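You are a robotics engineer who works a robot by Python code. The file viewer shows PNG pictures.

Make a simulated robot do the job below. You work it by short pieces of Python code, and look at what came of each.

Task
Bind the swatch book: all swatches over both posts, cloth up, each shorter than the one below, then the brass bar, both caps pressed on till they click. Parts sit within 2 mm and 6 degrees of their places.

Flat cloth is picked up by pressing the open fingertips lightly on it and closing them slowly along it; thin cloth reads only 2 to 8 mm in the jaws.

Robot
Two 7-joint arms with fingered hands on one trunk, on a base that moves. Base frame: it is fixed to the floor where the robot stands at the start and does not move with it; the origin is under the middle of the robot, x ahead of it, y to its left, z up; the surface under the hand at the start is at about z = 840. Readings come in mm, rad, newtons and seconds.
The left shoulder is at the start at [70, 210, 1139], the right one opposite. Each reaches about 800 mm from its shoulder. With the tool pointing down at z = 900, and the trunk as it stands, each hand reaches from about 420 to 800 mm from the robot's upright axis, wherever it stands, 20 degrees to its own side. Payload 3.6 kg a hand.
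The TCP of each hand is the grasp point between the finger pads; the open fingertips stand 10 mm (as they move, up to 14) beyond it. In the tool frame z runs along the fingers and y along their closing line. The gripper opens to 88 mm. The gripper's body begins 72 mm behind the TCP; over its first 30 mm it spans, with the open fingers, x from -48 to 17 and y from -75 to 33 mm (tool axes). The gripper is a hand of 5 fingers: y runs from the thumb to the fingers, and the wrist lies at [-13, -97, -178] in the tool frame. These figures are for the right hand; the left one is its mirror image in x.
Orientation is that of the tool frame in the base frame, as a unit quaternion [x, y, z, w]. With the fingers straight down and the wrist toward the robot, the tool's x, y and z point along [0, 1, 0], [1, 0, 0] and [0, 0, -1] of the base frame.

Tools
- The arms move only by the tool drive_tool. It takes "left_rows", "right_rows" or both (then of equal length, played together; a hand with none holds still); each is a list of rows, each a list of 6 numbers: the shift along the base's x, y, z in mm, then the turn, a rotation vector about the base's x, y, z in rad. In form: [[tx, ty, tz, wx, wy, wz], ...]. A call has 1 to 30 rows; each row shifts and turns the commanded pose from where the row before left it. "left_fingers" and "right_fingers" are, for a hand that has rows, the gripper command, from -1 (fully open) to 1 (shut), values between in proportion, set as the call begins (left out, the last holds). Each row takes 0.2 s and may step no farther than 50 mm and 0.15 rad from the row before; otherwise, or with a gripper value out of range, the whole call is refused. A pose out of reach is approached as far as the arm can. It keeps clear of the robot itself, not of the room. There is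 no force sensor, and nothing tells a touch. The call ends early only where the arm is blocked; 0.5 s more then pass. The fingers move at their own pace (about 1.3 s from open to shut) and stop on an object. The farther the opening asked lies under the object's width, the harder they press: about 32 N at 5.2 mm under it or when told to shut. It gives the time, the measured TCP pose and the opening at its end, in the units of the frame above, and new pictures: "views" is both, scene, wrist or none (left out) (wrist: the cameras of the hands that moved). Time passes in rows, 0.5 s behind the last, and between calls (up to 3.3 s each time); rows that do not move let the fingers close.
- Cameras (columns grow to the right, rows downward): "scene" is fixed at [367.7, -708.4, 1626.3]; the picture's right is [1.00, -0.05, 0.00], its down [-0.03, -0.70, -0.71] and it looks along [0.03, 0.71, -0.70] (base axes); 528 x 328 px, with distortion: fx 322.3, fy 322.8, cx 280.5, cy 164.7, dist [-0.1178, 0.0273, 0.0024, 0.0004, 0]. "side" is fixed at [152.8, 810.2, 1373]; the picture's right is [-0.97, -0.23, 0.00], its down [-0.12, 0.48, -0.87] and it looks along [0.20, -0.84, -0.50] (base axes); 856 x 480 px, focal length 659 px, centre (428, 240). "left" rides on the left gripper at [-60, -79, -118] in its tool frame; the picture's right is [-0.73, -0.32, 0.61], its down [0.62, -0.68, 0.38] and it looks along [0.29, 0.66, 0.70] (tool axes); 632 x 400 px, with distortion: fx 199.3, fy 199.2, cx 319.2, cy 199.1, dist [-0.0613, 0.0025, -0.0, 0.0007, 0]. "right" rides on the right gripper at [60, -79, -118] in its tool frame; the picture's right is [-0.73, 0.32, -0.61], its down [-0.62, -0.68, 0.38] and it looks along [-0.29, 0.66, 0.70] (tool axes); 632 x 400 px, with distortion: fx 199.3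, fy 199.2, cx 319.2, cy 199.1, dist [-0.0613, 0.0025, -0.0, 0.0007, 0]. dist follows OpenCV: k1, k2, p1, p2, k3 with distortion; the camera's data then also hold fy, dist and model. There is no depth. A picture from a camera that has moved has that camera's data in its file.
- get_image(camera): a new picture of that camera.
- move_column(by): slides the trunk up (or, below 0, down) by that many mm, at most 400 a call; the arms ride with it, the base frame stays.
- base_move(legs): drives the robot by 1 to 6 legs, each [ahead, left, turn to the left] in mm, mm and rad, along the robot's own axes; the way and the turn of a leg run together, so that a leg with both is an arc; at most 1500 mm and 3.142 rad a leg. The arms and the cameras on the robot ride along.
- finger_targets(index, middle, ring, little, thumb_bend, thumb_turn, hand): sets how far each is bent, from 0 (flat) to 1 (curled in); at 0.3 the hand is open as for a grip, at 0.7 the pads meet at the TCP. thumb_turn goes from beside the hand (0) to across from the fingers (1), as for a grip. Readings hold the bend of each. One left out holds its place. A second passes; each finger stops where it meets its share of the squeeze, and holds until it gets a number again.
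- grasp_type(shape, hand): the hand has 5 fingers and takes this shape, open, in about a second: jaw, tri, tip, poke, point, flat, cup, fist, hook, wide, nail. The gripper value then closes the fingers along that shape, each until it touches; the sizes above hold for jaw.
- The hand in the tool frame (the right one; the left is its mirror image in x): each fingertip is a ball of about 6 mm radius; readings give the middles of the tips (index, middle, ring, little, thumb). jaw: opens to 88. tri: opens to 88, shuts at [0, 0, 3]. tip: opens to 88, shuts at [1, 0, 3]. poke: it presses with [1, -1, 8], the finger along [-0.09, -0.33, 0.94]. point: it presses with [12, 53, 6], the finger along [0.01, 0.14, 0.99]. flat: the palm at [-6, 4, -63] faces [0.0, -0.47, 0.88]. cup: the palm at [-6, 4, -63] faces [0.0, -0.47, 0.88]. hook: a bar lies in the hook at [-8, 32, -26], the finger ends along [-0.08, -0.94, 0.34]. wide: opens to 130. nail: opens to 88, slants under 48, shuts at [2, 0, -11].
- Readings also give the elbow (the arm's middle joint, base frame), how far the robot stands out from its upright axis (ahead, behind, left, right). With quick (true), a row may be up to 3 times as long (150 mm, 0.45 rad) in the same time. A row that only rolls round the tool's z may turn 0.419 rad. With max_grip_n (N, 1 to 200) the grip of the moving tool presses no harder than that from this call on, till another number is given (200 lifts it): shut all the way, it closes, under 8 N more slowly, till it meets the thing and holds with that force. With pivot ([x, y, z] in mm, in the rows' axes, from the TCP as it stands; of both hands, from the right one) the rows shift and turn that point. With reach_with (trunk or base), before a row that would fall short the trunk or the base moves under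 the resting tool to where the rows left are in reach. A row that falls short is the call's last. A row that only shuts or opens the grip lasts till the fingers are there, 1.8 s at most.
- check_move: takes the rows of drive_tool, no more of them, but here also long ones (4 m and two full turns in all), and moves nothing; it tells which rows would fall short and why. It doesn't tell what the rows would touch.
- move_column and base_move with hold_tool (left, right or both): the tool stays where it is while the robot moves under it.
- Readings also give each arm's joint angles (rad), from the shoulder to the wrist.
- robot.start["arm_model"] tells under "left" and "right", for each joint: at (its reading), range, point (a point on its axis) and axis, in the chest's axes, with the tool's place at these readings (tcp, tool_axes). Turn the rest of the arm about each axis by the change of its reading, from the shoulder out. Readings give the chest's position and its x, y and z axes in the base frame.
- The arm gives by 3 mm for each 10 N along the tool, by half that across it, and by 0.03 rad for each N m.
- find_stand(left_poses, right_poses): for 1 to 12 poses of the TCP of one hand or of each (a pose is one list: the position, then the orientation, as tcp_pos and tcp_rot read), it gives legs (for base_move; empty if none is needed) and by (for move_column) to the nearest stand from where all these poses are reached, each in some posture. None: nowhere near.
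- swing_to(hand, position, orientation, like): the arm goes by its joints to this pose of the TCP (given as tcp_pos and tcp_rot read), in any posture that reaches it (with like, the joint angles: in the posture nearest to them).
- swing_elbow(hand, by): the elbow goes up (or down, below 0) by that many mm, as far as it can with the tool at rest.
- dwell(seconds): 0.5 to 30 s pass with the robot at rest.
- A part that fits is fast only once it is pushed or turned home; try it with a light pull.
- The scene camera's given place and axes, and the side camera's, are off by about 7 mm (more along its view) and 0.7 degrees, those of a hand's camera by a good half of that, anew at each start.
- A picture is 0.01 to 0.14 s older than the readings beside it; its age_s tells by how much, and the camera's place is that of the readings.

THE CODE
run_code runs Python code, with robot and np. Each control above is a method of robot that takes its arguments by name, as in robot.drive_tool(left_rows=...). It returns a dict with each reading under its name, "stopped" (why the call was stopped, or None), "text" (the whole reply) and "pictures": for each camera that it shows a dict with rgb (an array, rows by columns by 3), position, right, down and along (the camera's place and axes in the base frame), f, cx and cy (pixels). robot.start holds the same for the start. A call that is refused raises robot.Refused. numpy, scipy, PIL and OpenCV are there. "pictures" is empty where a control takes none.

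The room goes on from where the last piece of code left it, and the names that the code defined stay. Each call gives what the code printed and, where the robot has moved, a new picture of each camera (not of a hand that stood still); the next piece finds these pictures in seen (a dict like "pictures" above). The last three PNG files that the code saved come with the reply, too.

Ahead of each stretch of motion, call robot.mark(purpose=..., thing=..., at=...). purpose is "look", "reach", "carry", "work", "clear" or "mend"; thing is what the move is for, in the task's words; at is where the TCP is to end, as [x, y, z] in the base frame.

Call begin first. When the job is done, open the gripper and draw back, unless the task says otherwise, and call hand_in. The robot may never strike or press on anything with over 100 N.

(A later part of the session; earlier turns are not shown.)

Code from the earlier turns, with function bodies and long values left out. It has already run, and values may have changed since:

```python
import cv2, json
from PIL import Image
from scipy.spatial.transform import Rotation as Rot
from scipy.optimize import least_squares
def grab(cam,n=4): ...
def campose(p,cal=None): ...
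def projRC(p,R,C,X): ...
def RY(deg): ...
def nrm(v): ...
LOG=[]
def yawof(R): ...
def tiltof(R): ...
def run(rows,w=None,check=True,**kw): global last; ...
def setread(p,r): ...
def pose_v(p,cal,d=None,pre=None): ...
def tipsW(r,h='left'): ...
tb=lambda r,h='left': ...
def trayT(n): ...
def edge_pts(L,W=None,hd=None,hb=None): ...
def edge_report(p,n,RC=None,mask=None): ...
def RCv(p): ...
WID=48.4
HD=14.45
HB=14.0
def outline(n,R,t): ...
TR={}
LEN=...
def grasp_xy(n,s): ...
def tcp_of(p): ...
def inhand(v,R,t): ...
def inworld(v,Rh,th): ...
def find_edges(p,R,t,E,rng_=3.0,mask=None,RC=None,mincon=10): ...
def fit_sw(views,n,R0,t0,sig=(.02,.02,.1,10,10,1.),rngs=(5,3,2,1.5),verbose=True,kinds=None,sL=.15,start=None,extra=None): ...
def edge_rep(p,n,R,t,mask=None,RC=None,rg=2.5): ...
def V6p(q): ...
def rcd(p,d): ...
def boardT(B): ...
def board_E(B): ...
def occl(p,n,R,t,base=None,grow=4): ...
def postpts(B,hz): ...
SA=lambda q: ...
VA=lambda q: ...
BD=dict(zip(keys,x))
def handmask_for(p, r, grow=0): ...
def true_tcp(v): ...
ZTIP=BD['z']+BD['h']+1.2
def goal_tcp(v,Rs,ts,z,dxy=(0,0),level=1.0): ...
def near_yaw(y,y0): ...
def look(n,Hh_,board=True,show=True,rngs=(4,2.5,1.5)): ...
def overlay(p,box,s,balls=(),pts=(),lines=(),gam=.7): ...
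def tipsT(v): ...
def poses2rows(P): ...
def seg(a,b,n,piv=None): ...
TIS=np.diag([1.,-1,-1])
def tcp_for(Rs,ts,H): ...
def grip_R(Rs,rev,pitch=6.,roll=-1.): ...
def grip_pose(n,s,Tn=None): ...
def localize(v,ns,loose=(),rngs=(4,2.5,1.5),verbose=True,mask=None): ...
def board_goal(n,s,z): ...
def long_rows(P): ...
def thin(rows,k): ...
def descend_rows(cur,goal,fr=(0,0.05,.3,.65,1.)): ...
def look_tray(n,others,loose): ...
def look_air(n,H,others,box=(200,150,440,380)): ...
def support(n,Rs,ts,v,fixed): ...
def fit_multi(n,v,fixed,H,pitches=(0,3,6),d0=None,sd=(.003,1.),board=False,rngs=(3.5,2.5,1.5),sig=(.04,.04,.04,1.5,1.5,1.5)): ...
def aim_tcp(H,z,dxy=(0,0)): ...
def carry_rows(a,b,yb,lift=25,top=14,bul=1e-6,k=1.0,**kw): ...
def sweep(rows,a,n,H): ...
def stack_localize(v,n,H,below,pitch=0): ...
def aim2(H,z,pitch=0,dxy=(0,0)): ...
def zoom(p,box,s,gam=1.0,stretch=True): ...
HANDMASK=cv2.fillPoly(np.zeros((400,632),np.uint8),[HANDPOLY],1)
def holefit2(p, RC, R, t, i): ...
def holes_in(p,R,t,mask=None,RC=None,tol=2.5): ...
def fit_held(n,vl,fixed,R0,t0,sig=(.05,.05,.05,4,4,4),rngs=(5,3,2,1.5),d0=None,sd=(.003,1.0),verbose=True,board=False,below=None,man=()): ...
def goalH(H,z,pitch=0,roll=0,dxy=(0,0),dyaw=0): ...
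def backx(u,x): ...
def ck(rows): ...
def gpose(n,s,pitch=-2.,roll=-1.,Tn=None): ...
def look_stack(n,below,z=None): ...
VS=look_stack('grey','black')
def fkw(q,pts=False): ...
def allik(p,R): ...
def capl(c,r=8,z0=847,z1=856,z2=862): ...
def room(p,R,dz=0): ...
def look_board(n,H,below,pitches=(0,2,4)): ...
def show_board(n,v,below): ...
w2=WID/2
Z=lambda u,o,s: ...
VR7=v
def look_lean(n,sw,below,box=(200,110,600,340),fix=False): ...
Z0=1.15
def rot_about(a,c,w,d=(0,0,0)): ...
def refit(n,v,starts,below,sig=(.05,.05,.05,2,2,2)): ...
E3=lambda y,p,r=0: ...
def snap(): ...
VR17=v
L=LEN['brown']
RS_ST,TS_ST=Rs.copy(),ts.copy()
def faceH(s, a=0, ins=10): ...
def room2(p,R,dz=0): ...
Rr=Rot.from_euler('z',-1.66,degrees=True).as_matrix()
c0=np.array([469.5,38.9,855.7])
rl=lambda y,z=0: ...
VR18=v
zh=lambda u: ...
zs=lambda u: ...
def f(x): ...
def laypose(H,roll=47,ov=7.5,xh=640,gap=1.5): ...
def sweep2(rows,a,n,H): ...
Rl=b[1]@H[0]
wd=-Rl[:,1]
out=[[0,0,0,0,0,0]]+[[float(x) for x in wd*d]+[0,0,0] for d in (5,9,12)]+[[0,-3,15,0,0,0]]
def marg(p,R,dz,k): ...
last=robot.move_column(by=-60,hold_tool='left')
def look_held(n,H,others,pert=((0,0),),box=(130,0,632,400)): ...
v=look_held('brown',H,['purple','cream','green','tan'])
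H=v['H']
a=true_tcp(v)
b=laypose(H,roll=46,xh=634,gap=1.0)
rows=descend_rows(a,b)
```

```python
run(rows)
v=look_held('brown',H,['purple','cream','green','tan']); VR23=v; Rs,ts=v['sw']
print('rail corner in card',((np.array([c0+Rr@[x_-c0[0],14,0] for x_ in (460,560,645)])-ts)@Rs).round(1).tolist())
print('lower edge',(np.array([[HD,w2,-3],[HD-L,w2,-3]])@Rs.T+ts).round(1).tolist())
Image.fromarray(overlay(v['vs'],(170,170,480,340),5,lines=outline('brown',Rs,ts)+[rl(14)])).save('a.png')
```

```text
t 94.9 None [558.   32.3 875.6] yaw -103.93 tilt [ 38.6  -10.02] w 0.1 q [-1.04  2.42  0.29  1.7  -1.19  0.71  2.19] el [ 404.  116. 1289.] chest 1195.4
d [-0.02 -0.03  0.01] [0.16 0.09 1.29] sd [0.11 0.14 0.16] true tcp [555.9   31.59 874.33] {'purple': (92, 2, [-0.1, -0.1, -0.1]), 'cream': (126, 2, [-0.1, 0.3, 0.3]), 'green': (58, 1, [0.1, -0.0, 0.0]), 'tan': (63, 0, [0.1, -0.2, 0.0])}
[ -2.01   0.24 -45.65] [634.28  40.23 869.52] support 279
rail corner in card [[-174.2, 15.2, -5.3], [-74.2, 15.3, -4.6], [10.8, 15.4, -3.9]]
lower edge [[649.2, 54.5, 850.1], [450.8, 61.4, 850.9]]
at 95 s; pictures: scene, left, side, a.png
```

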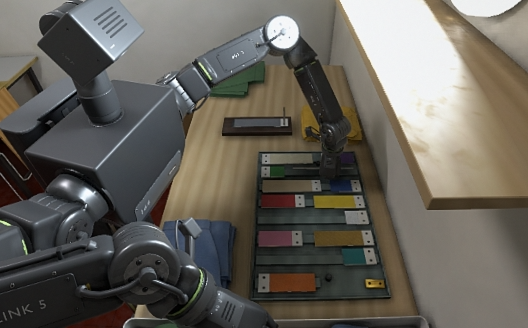

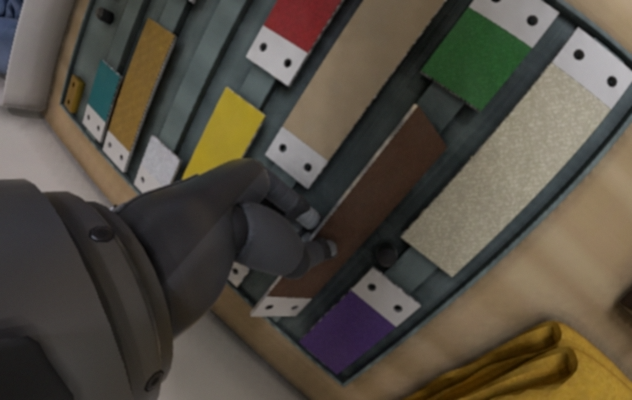

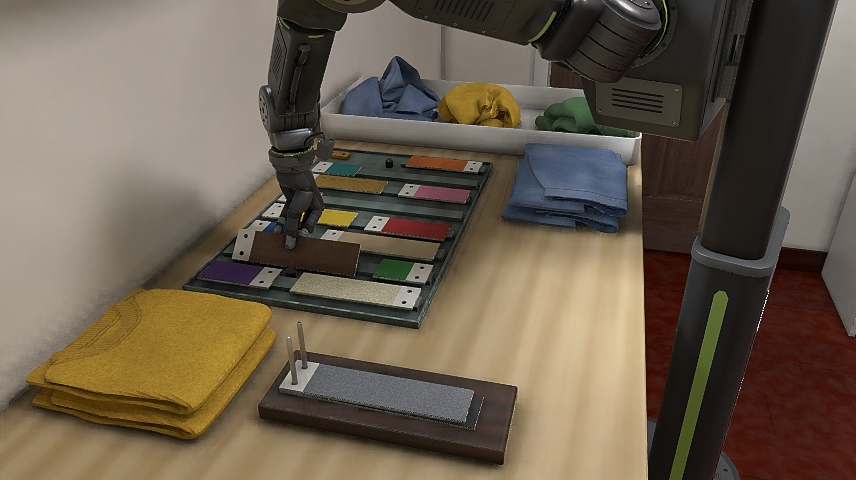

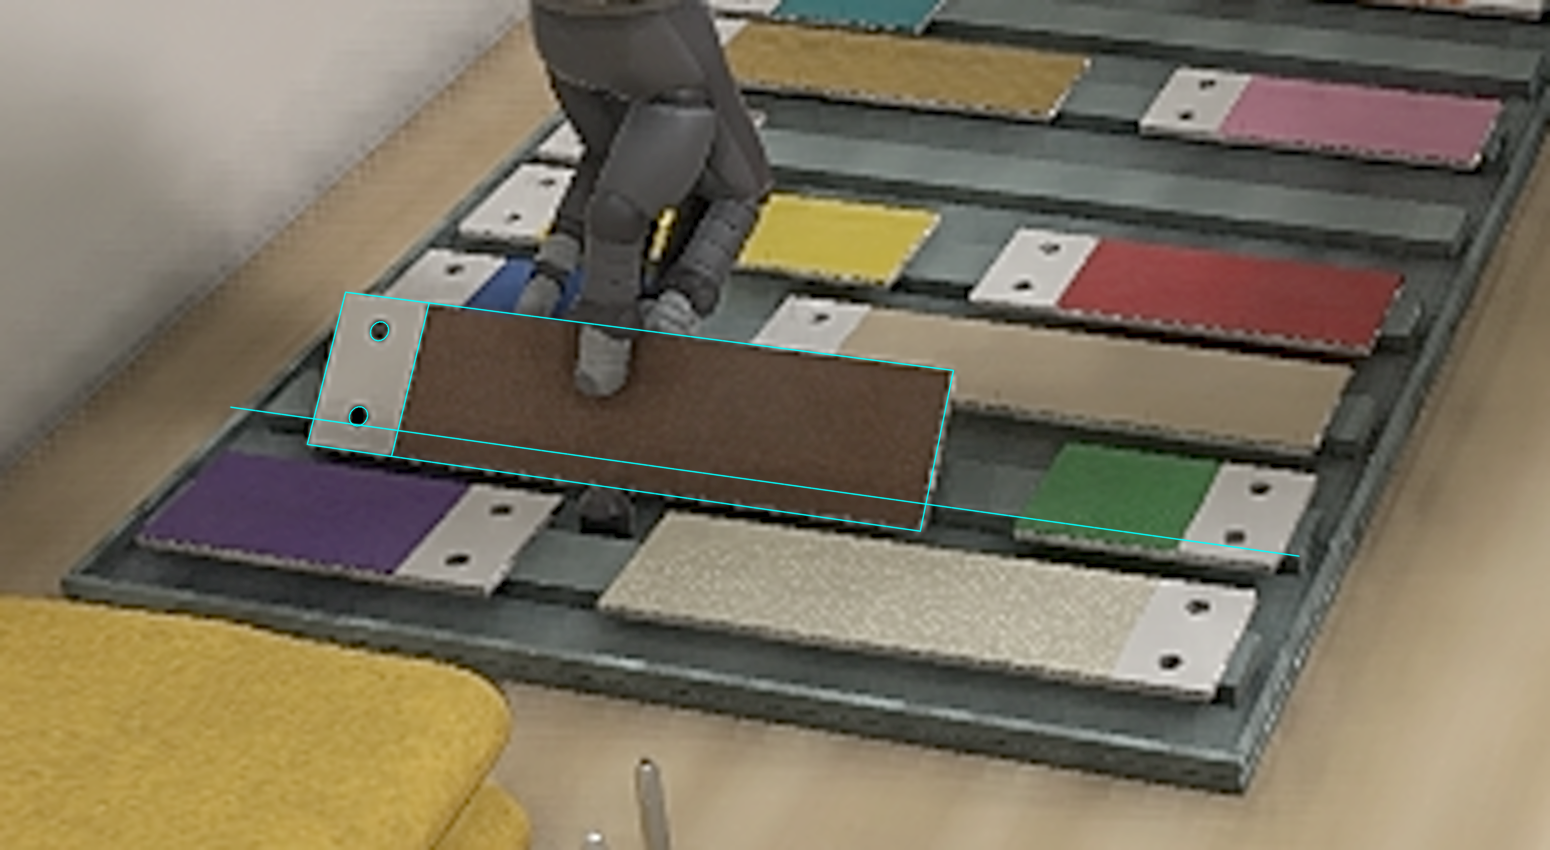

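```python
a=true_tcp(v); wd=Rr@np.array([0,-np.cos(np.radians(40)),np.sin(np.radians(40))])
hv=(np.array([562,33,903.]),Rr@Rot.from_euler('y',-4,degrees=True).as_matrix()@Rot.from_euler('x',-.7,degrees=True).as_matrix()@TIS)
P=[a,a,(a[0]+[0,-.5,-.5],a[1])]+[(a[0]+wd*d,a[1]) for d in (4,11,20,30)]
e=P[-1]; w_=Rot.from_matrix(hv[1]@e[1].T).as_rotvec()
for f,g,h in ((.1,0,5),(.3,.1,9),(.5,.3,10),(.7,.6,8),(.88,.85,4),(1,1,0)):
    P.append((e[0]+(hv[0]-e[0])*g+[0,0,h],Rot.from_rotvec(w_*f).as_matrix()@e[1]))
rows=poses2rows(P); print(np.round(rows,3))
robot.mark(purpose='mend',thing='brown swatch',at=[562,33,903])
run(rows,w=11)
vs=grab('side',3); Image.fromarray(zoom(vs,(170,170,480,340),5,.8)).save('a.png')
```

```text
[[ 0.    0.    0.    0.    0.    0.  ]
 [ 0.   -0.5  -0.5   0.    0.    0.  ]
 [-0.09 -2.56  3.07  0.    0.    0.  ]
 [-0.15 -5.36  4.5   0.    0.    0.  ]
 [-0.2  -6.89  5.79  0.    0.    0.  ]
 [-0.22 -7.66  6.43  0.    0.    0.  ]
 [ 0.    0.    5.   -0.07  0.    0.02]
 [ 0.69  2.42  4.9  -0.14  0.01  0.04]
 [ 1.38  4.84  2.79 -0.14  0.01  0.04]
 [ 2.06  7.26  0.69 -0.14  0.01  0.04]
 [ 1.72  6.05 -1.76 -0.13  0.01  0.03]
 [ 1.03  3.63 -2.65 -0.09  0.    0.02]]
t 98.8 None [564.3  32.3 901.5] yaw -91.26 tilt [-0.73 -3.78] w 9.9 q [-1.06  1.92  0.51  1.57 -0.56  0.79  1.5 ] el [ 333.  230. 1230.] chest 1197.2
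at 99 s; pictures: scene, left, side, a.png
```

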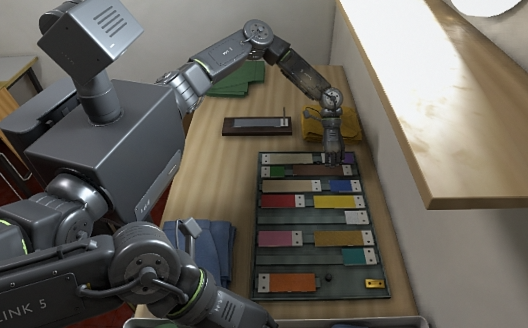

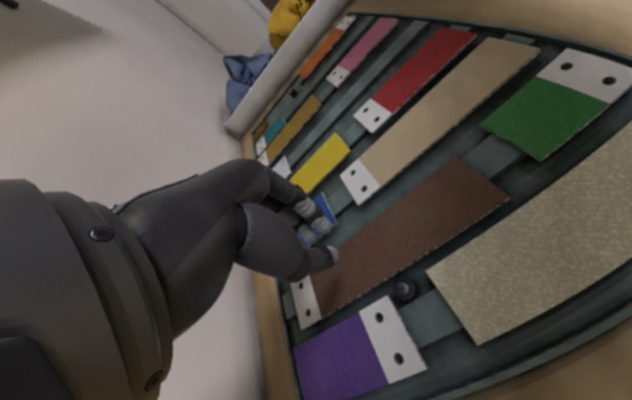

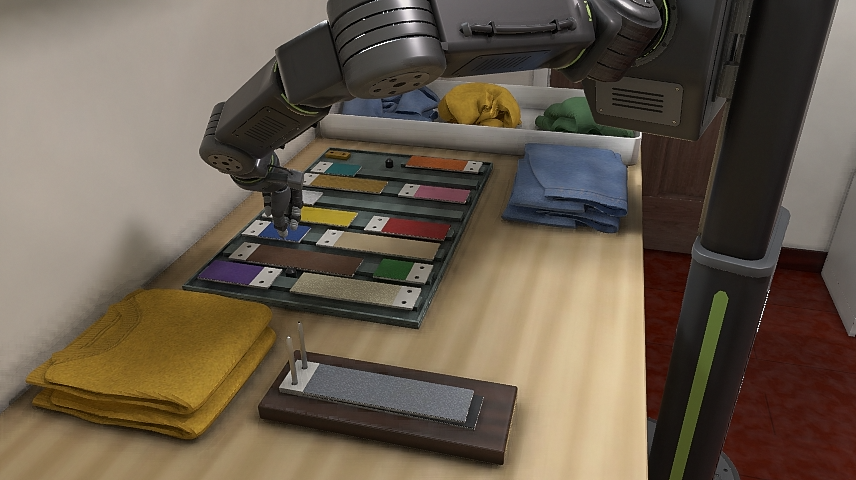

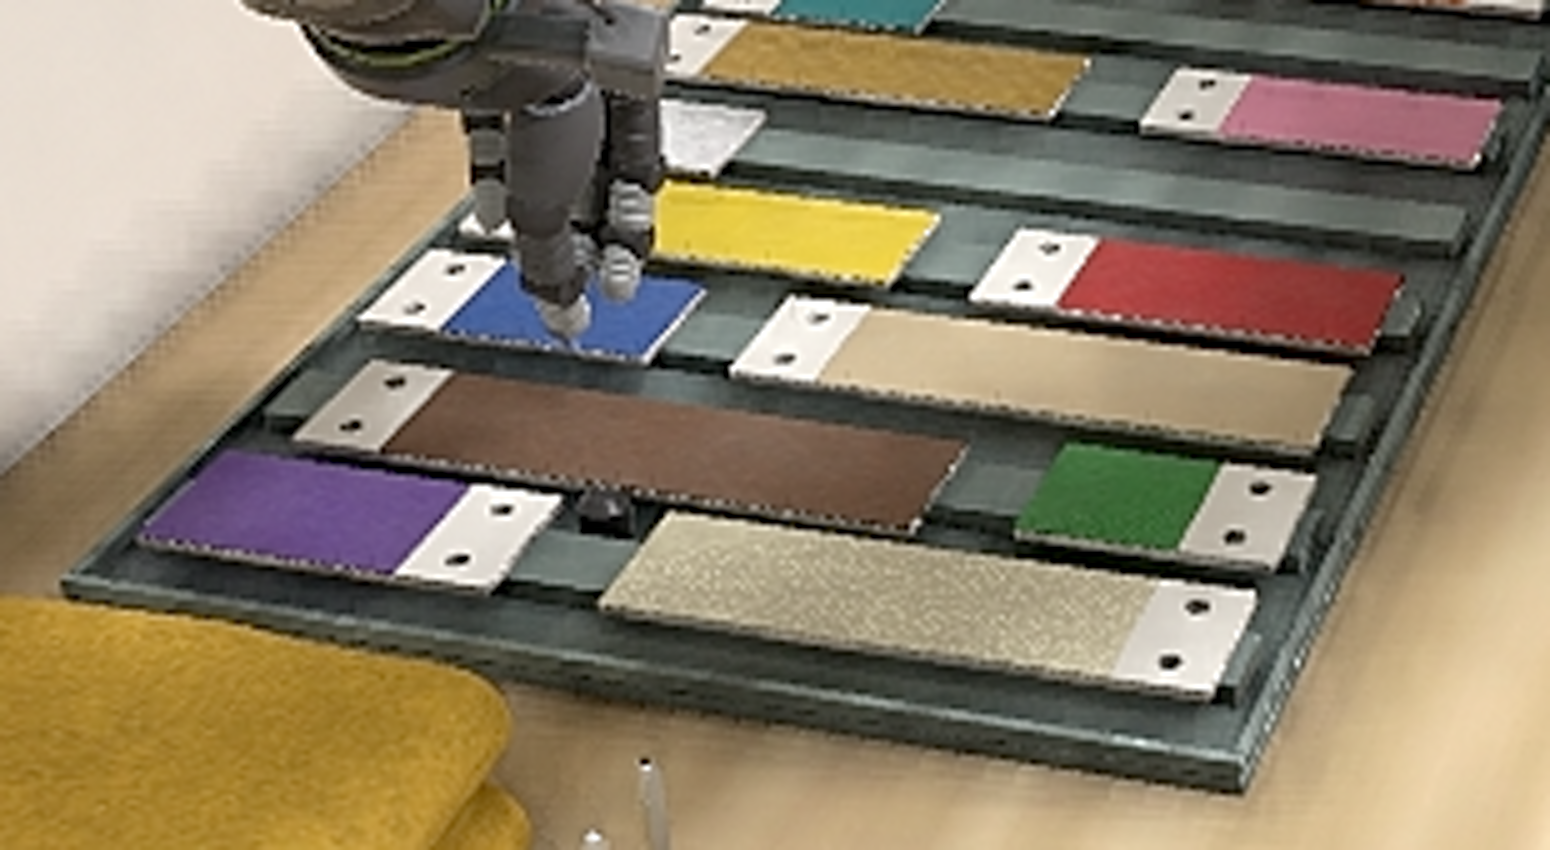

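```python
from scipy.ndimage import map_coordinates
def static_fix(v,occ=()):
    # hand camera pose from grey's and the board's edges only
    d0=v['d'].copy() if 'd' in v else np.r_[0,0,0,(np.array(v['r']['left_tcp_pos'])-tcp_of(v)[0])*.5]; x=d0.copy()
    om=HANDMASK.copy()
    for n,sw in occ: om=occl(v,n,*sw,om,7)
    Rb,tb=TR['grey']
    for rg in (5,3,2,1.5):
        RC=rcd(v,x); m=om.copy()
        for a_,b_ in zip(postpts(BD,8),postpts(BD,BD['h'])): cv2.line(m,*[tuple(int(round(c)) for c in projRC(v,*RC,q)) for q in (a_,b_)],1,9)
        E=edge_pts(LEN['grey']); uv,nn,con,near=find_edges(v,Rb,tb,E,rg,m,RC,20); ok=np.isfinite(uv[:,0])&~(near&(E[:,4]!=3))
        X=np.c_[E[ok,:2],np.zeros(ok.sum())]@Rb.T+tb; s=np.where(np.isin(E[ok,4],(2,3,5,6)),.5,1.)
        def f(x):
            r=((projRC(v,*rcd(v,x),X)-uv[ok])*nn[ok]).sum(1)/s; return np.r_[x[:3]/.003,x[3:]/3,np.sign(r)*np.sqrt(np.log1p(r**2))]
        x=least_squares(f,x,x_scale=[.01]*3+[1]*3).x
    return x
def postprof(p,RC,i,h0,h1):
    A=np.array([postpts(BD,h)[i] for h in np.linspace(h0,h1,12)]); U=projRC(p,*RC,A); t=nrm(U[-1]-U[0]); n_=np.array([-t[1],t[0]])
    s=np.arange(-8,8.01,.1); G=np.stack([map_coordinates(p['avg'][...,c],[(U[:,None,1]+s*n_[1]),(U[:,None,0]+s*n_[0])],order=3).mean(0) for c in range(3)],1)
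    g=np.linalg.norm(np.gradient(G,axis=0),axis=1); hw=2.5*p['f']/np.linalg.norm(A.mean(0)-RC[1]) if p['name']!='left' else 2.5*199/((A.mean(0)-RC[1])@RC[0][:,2])
    return s,g,hw,A.mean(0),U.mean(0),n_
views=[('VS',VS,()),('VR7',VR7,[('brown',VR7['sw'])]),('VR18',VR18,[('brown',(RS_ST,TS_ST))]),('VR17',VR17,[('brown',(RS_ST,TS_ST))])]
ims=[]
for nm,p,occ in views:
    p['d']=static_fix(p,occ); print(nm,p['d'][3:])
    u=projRC(p,*rcd(p,p['d']),postpts(BD,45).mean(0)).astype(int); bx=(u[0]-45,u[1]-35,u[0]+45,u[1]+35)
    lines=[]
    for i in (0,1):
        A,B=postpts(BD,8)[i],postpts(BD,BD['h']-4)[i]; e=nrm(np.cross(B-A,A-rcd(p,p['d'])[1]))*2.5
        lines+=[np.linspace(A+e,B+e,5),np.linspace(A-e,B-e,5)]
    ims.append(overlay(p,bx,10,lines=lines+outline('grey',*TR['grey']),pts=list(postpts(BD,BD['h']+1.2))))
Image.fromarray(np.vstack([np.hstack(ims[:2]),np.hstack(ims[2:])])).save('a.png')
p=grab('side',8); lines=[]
for i in (0,1):
    A,B=postpts(BD,8)[i],postpts(BD,BD['h']-4)[i]; e=nrm(np.cross(B-A,A-campose(p)[1]))*2.5; lines+=[np.linspace(A+e,B+e,5),np.linspace(A-e,B-e,5)]
Image.fromarray(np.hstack([zoom(p,(270,312,330,398),14,.8),overlay(p,(270,312,330,398),14,lines=lines+outline('grey',*TR['grey']),pts=list(postpts(BD,BD['h']+1.2)))])).save('b.png'); VSIDE=p
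```

```text
VS [1.7  0.57 0.06]
VR7 [ 0.05 -2.29  1.15]
VR18 [-0.43 -2.09 -0.1 ]
VR17 [ 0.56 -3.06  0.45]
at 99 s; pictures: a.png, b.png
```

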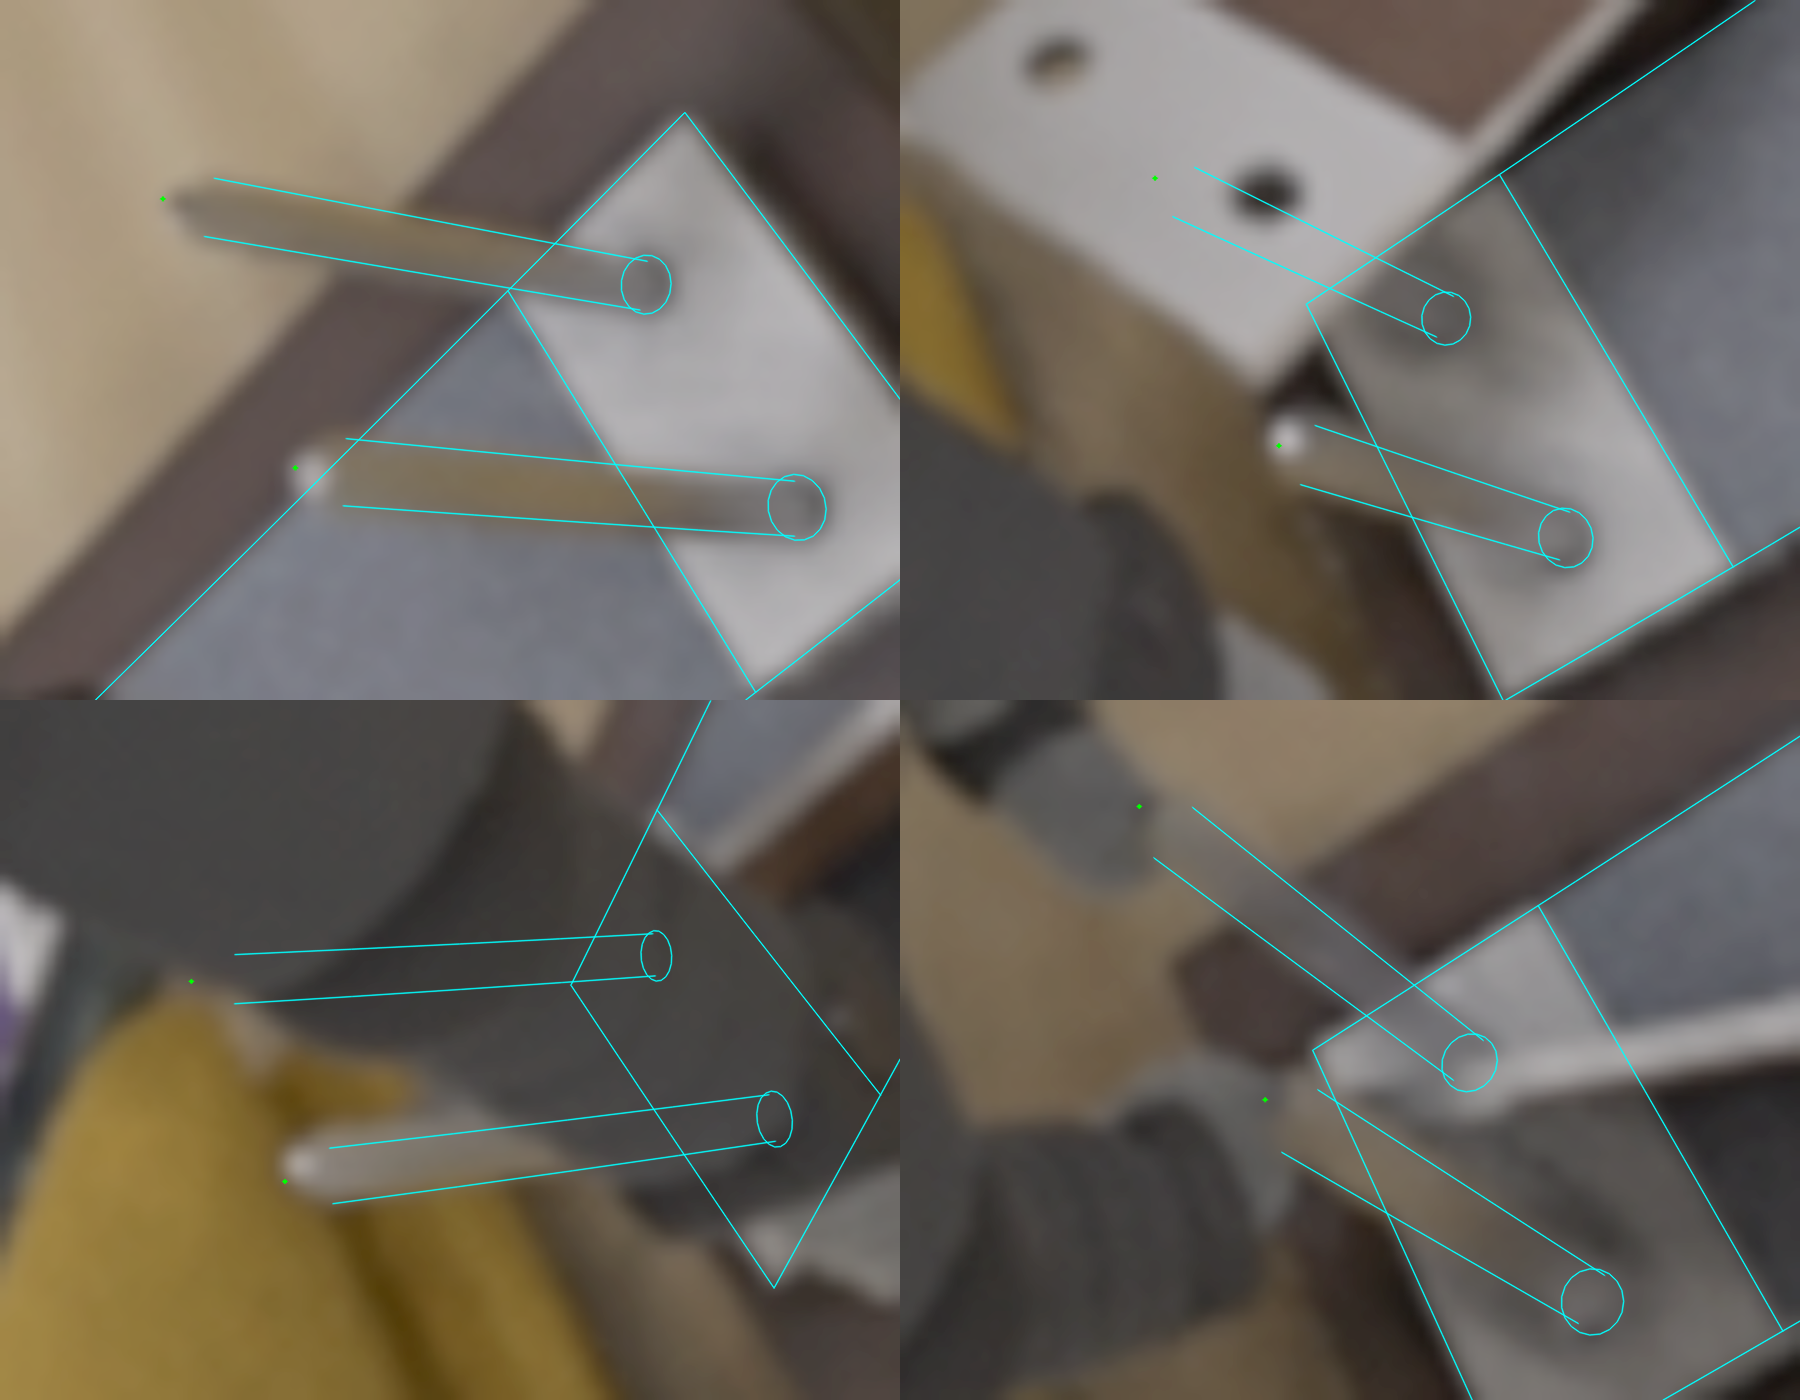

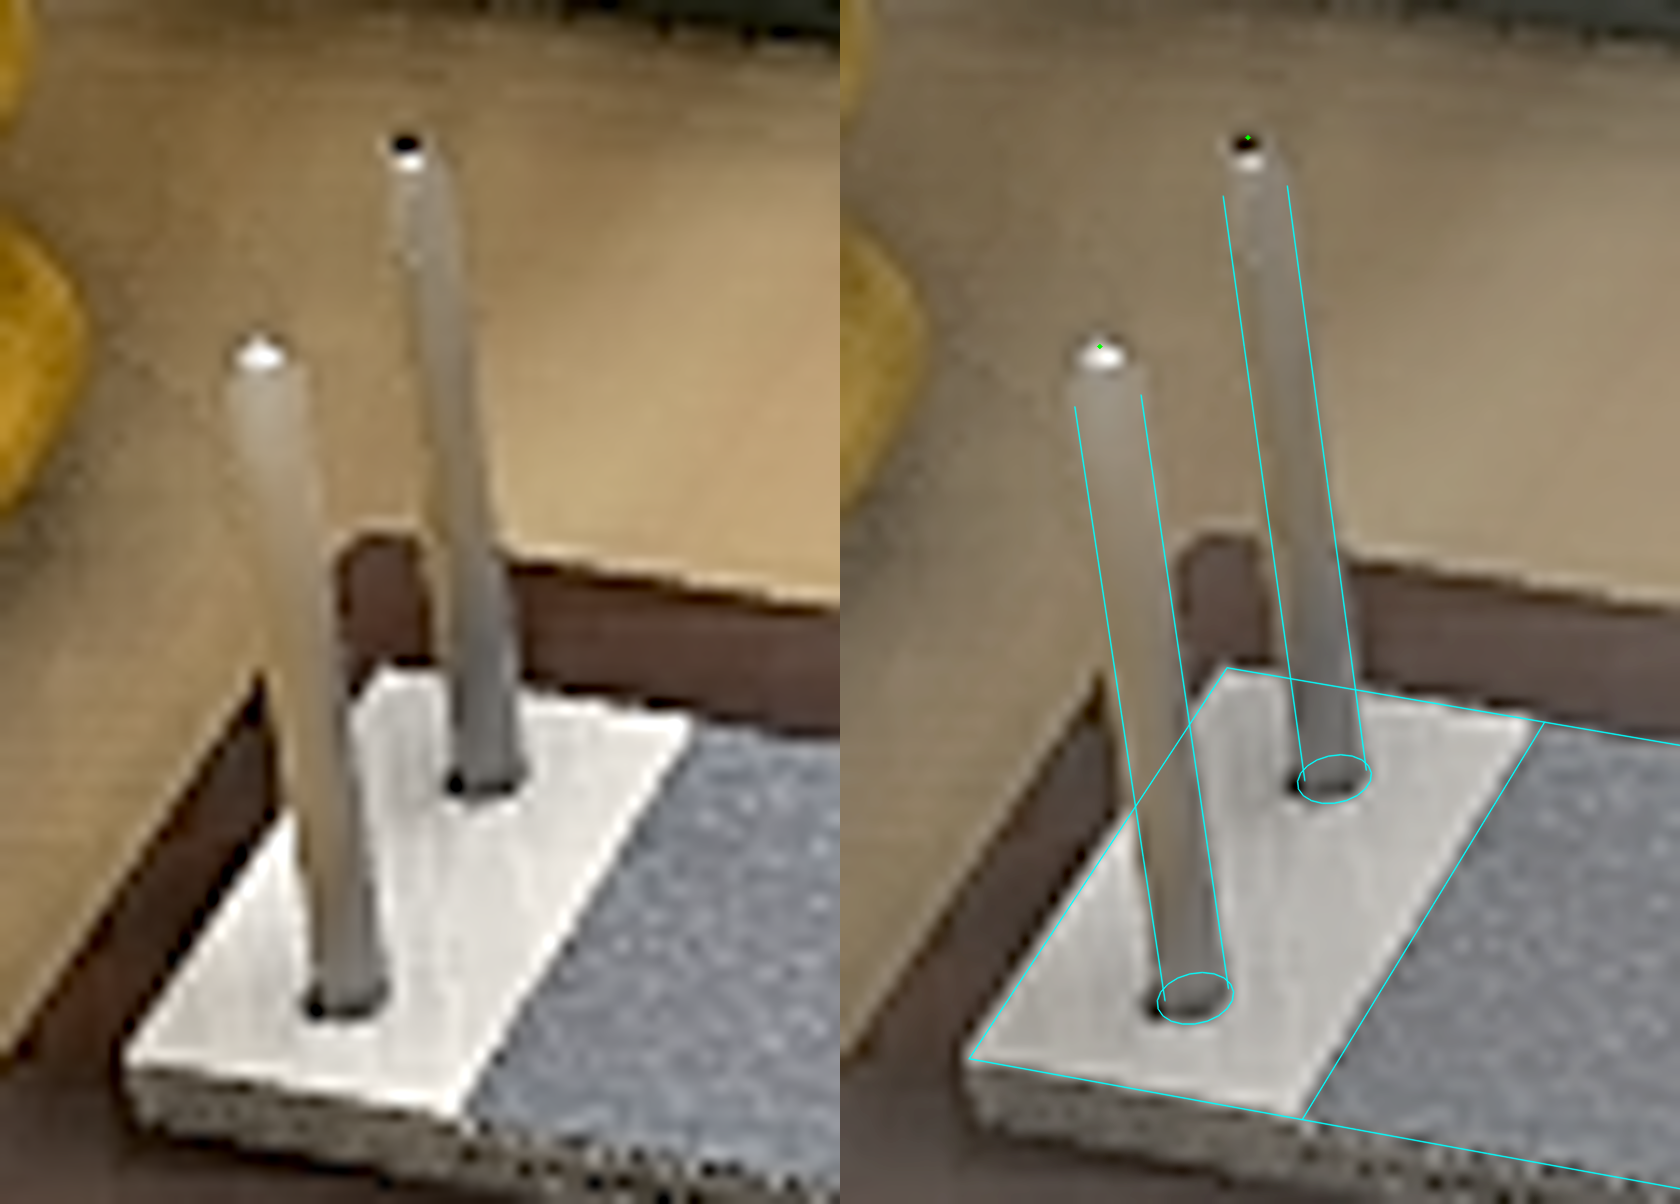

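```python
AIM=np.array([433.15,295.1]); BD['y']=295.1; BD['x']=433.2
last=robot.grasp_type(shape='tip',hand='left'); LOG.append(last)
TR['brown']=(Rr.copy(),np.array([634.5,37.5,858.7]))
v=setread(grab('left',3),last); o=localize(v,['brown','purple','cream','green','tan','red'],loose=['brown'],rngs=(6,4,2.5,1.5)); v['o']=o; VR24=v; TR['brown']=o['brown']
print(TR['brown'][1],yawof(TR['brown'][0]@TIS)+90)
Image.fromarray(overlay(v,(230,30,632,400),3,lines=sum([outline(k,*o[k]) for k in o],[])+capl((541,79),7.3))).save('a.png')
for k in ('purple','blue'): print(k,((np.array([[HD,w2,0],[HD,-w2,0],[HD-LEN[k],w2,0],[HD-LEN[k],-w2,0]])@TR[k][0].T+TR[k][1]-TR['brown'][1])@TR['brown'][0]).round(1).tolist())
```

```text
d [0.13 0.14 0.05] [-0.94 -1.45  0.88] sd [0.1  0.14 0.11] true tcp [561.72  31.63 902.66] {'brown': (50, 0, [-0.5, 2.7, -0.6]), 'purple': (108, 2, [0.0, -0.0, 0.0]), 'cream': (94, 0, [-0.0, 0.4, 0.4]), 'green': (70, 1, [-0.0, -0.0, 0.0]), 'tan': (136, 2, [-0.1, -0.3, 0.1]), 'red': (118, 2, [0.1, -0.0, -0.0])}
[634.03  40.2  858.7 ] -2.2453001164768125
purple [[-80.4, 33.7, 0.0], [-80.9, 82.1, 0.0], [30.1, 34.8, 0.0], [29.6, 83.2, 0.0]]
blue [[32.0, -46.4, 0.0], [32.5, -94.8, 0.0], [-67.4, -47.4, 0.0], [-66.9, -95.8, 0.0]]
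at 100 s; pictures: scene, left, side, a.png
```

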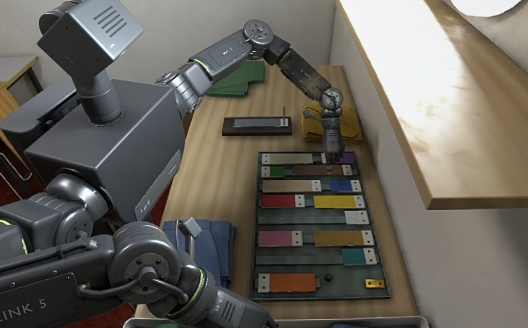

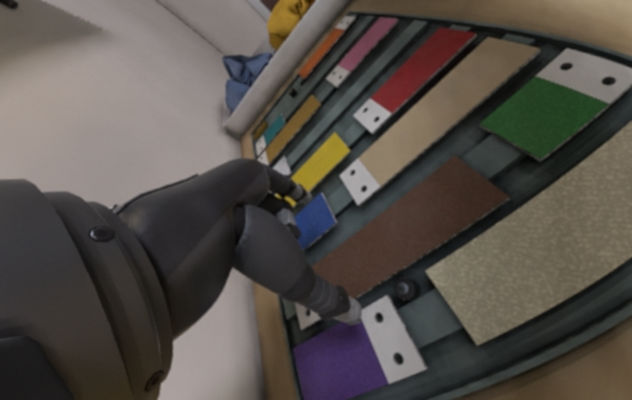

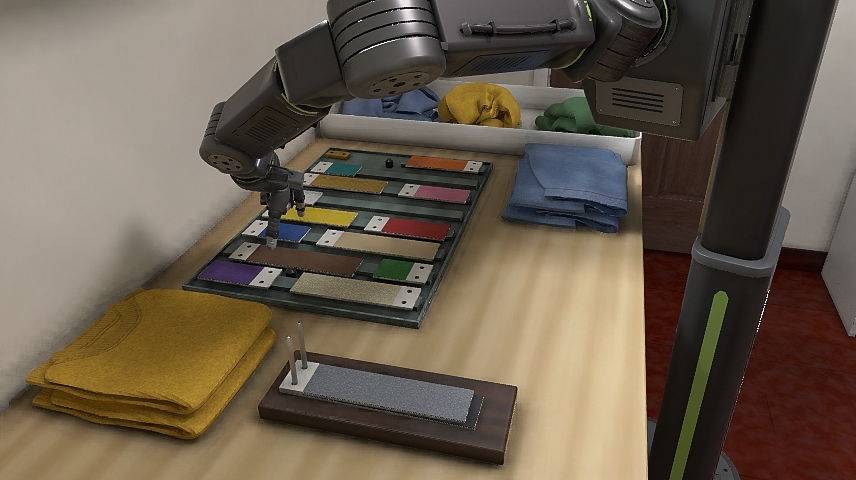

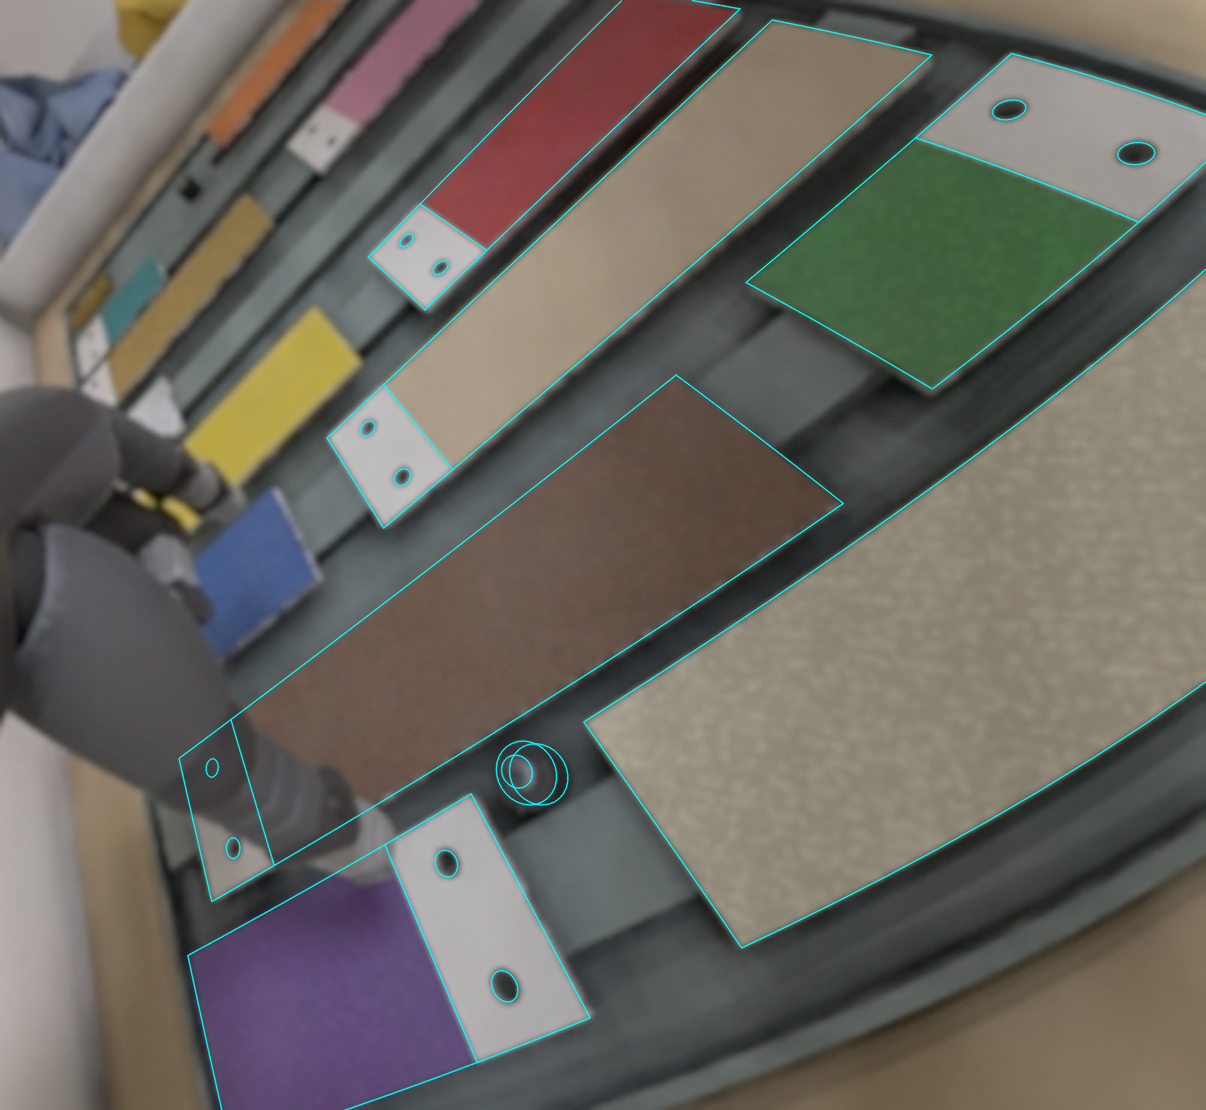

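```python
import inspect
v=VR24
ln=sum([outline(k,*TR[k]) for k in ['brown','purple','blue','tan','cream','green']],[])
Image.fromarray(overlay(v,(130,60,632,400),3,[(X,6) for X in tipsT(v)],lines=ln)).save('a.png')
sc_=grab('scene',3); sd_=grab('side',2)
Image.fromarray(cv2.resize(sc_['rgb'],None,fx=3,fy=3,interpolation=cv2.INTER_CUBIC)).save('b.png')
Image.fromarray(cv2.resize(sd_['rgb'],None,fx=2,fy=2,interpolation=cv2.INTER_CUBIC)).save('c.png')
print(Z0,TIS,HD,HB,WID,BD,AIM,ZTIP)
```

```text
1.15 [[ 1.  0.  0.]
 [ 0. -1.  0.]
 [ 0.  0. -1.]] 14.45 14.0 48.4 {'x': 433.2, 'y': 295.1, 'yaw': np.float64(-0.02154530738706482), 'z': np.float64(861.896957000174), 'h': np.float64(71.83517142624468), 'f': np.float64(28.803603690724003), 'b': np.float64(238.5259755331647), 'w': np.float64(49.18889419594259)} [433.15 295.1 ] 934.9321284264187
at 103 s; pictures: a.png, b.png, c.png
```

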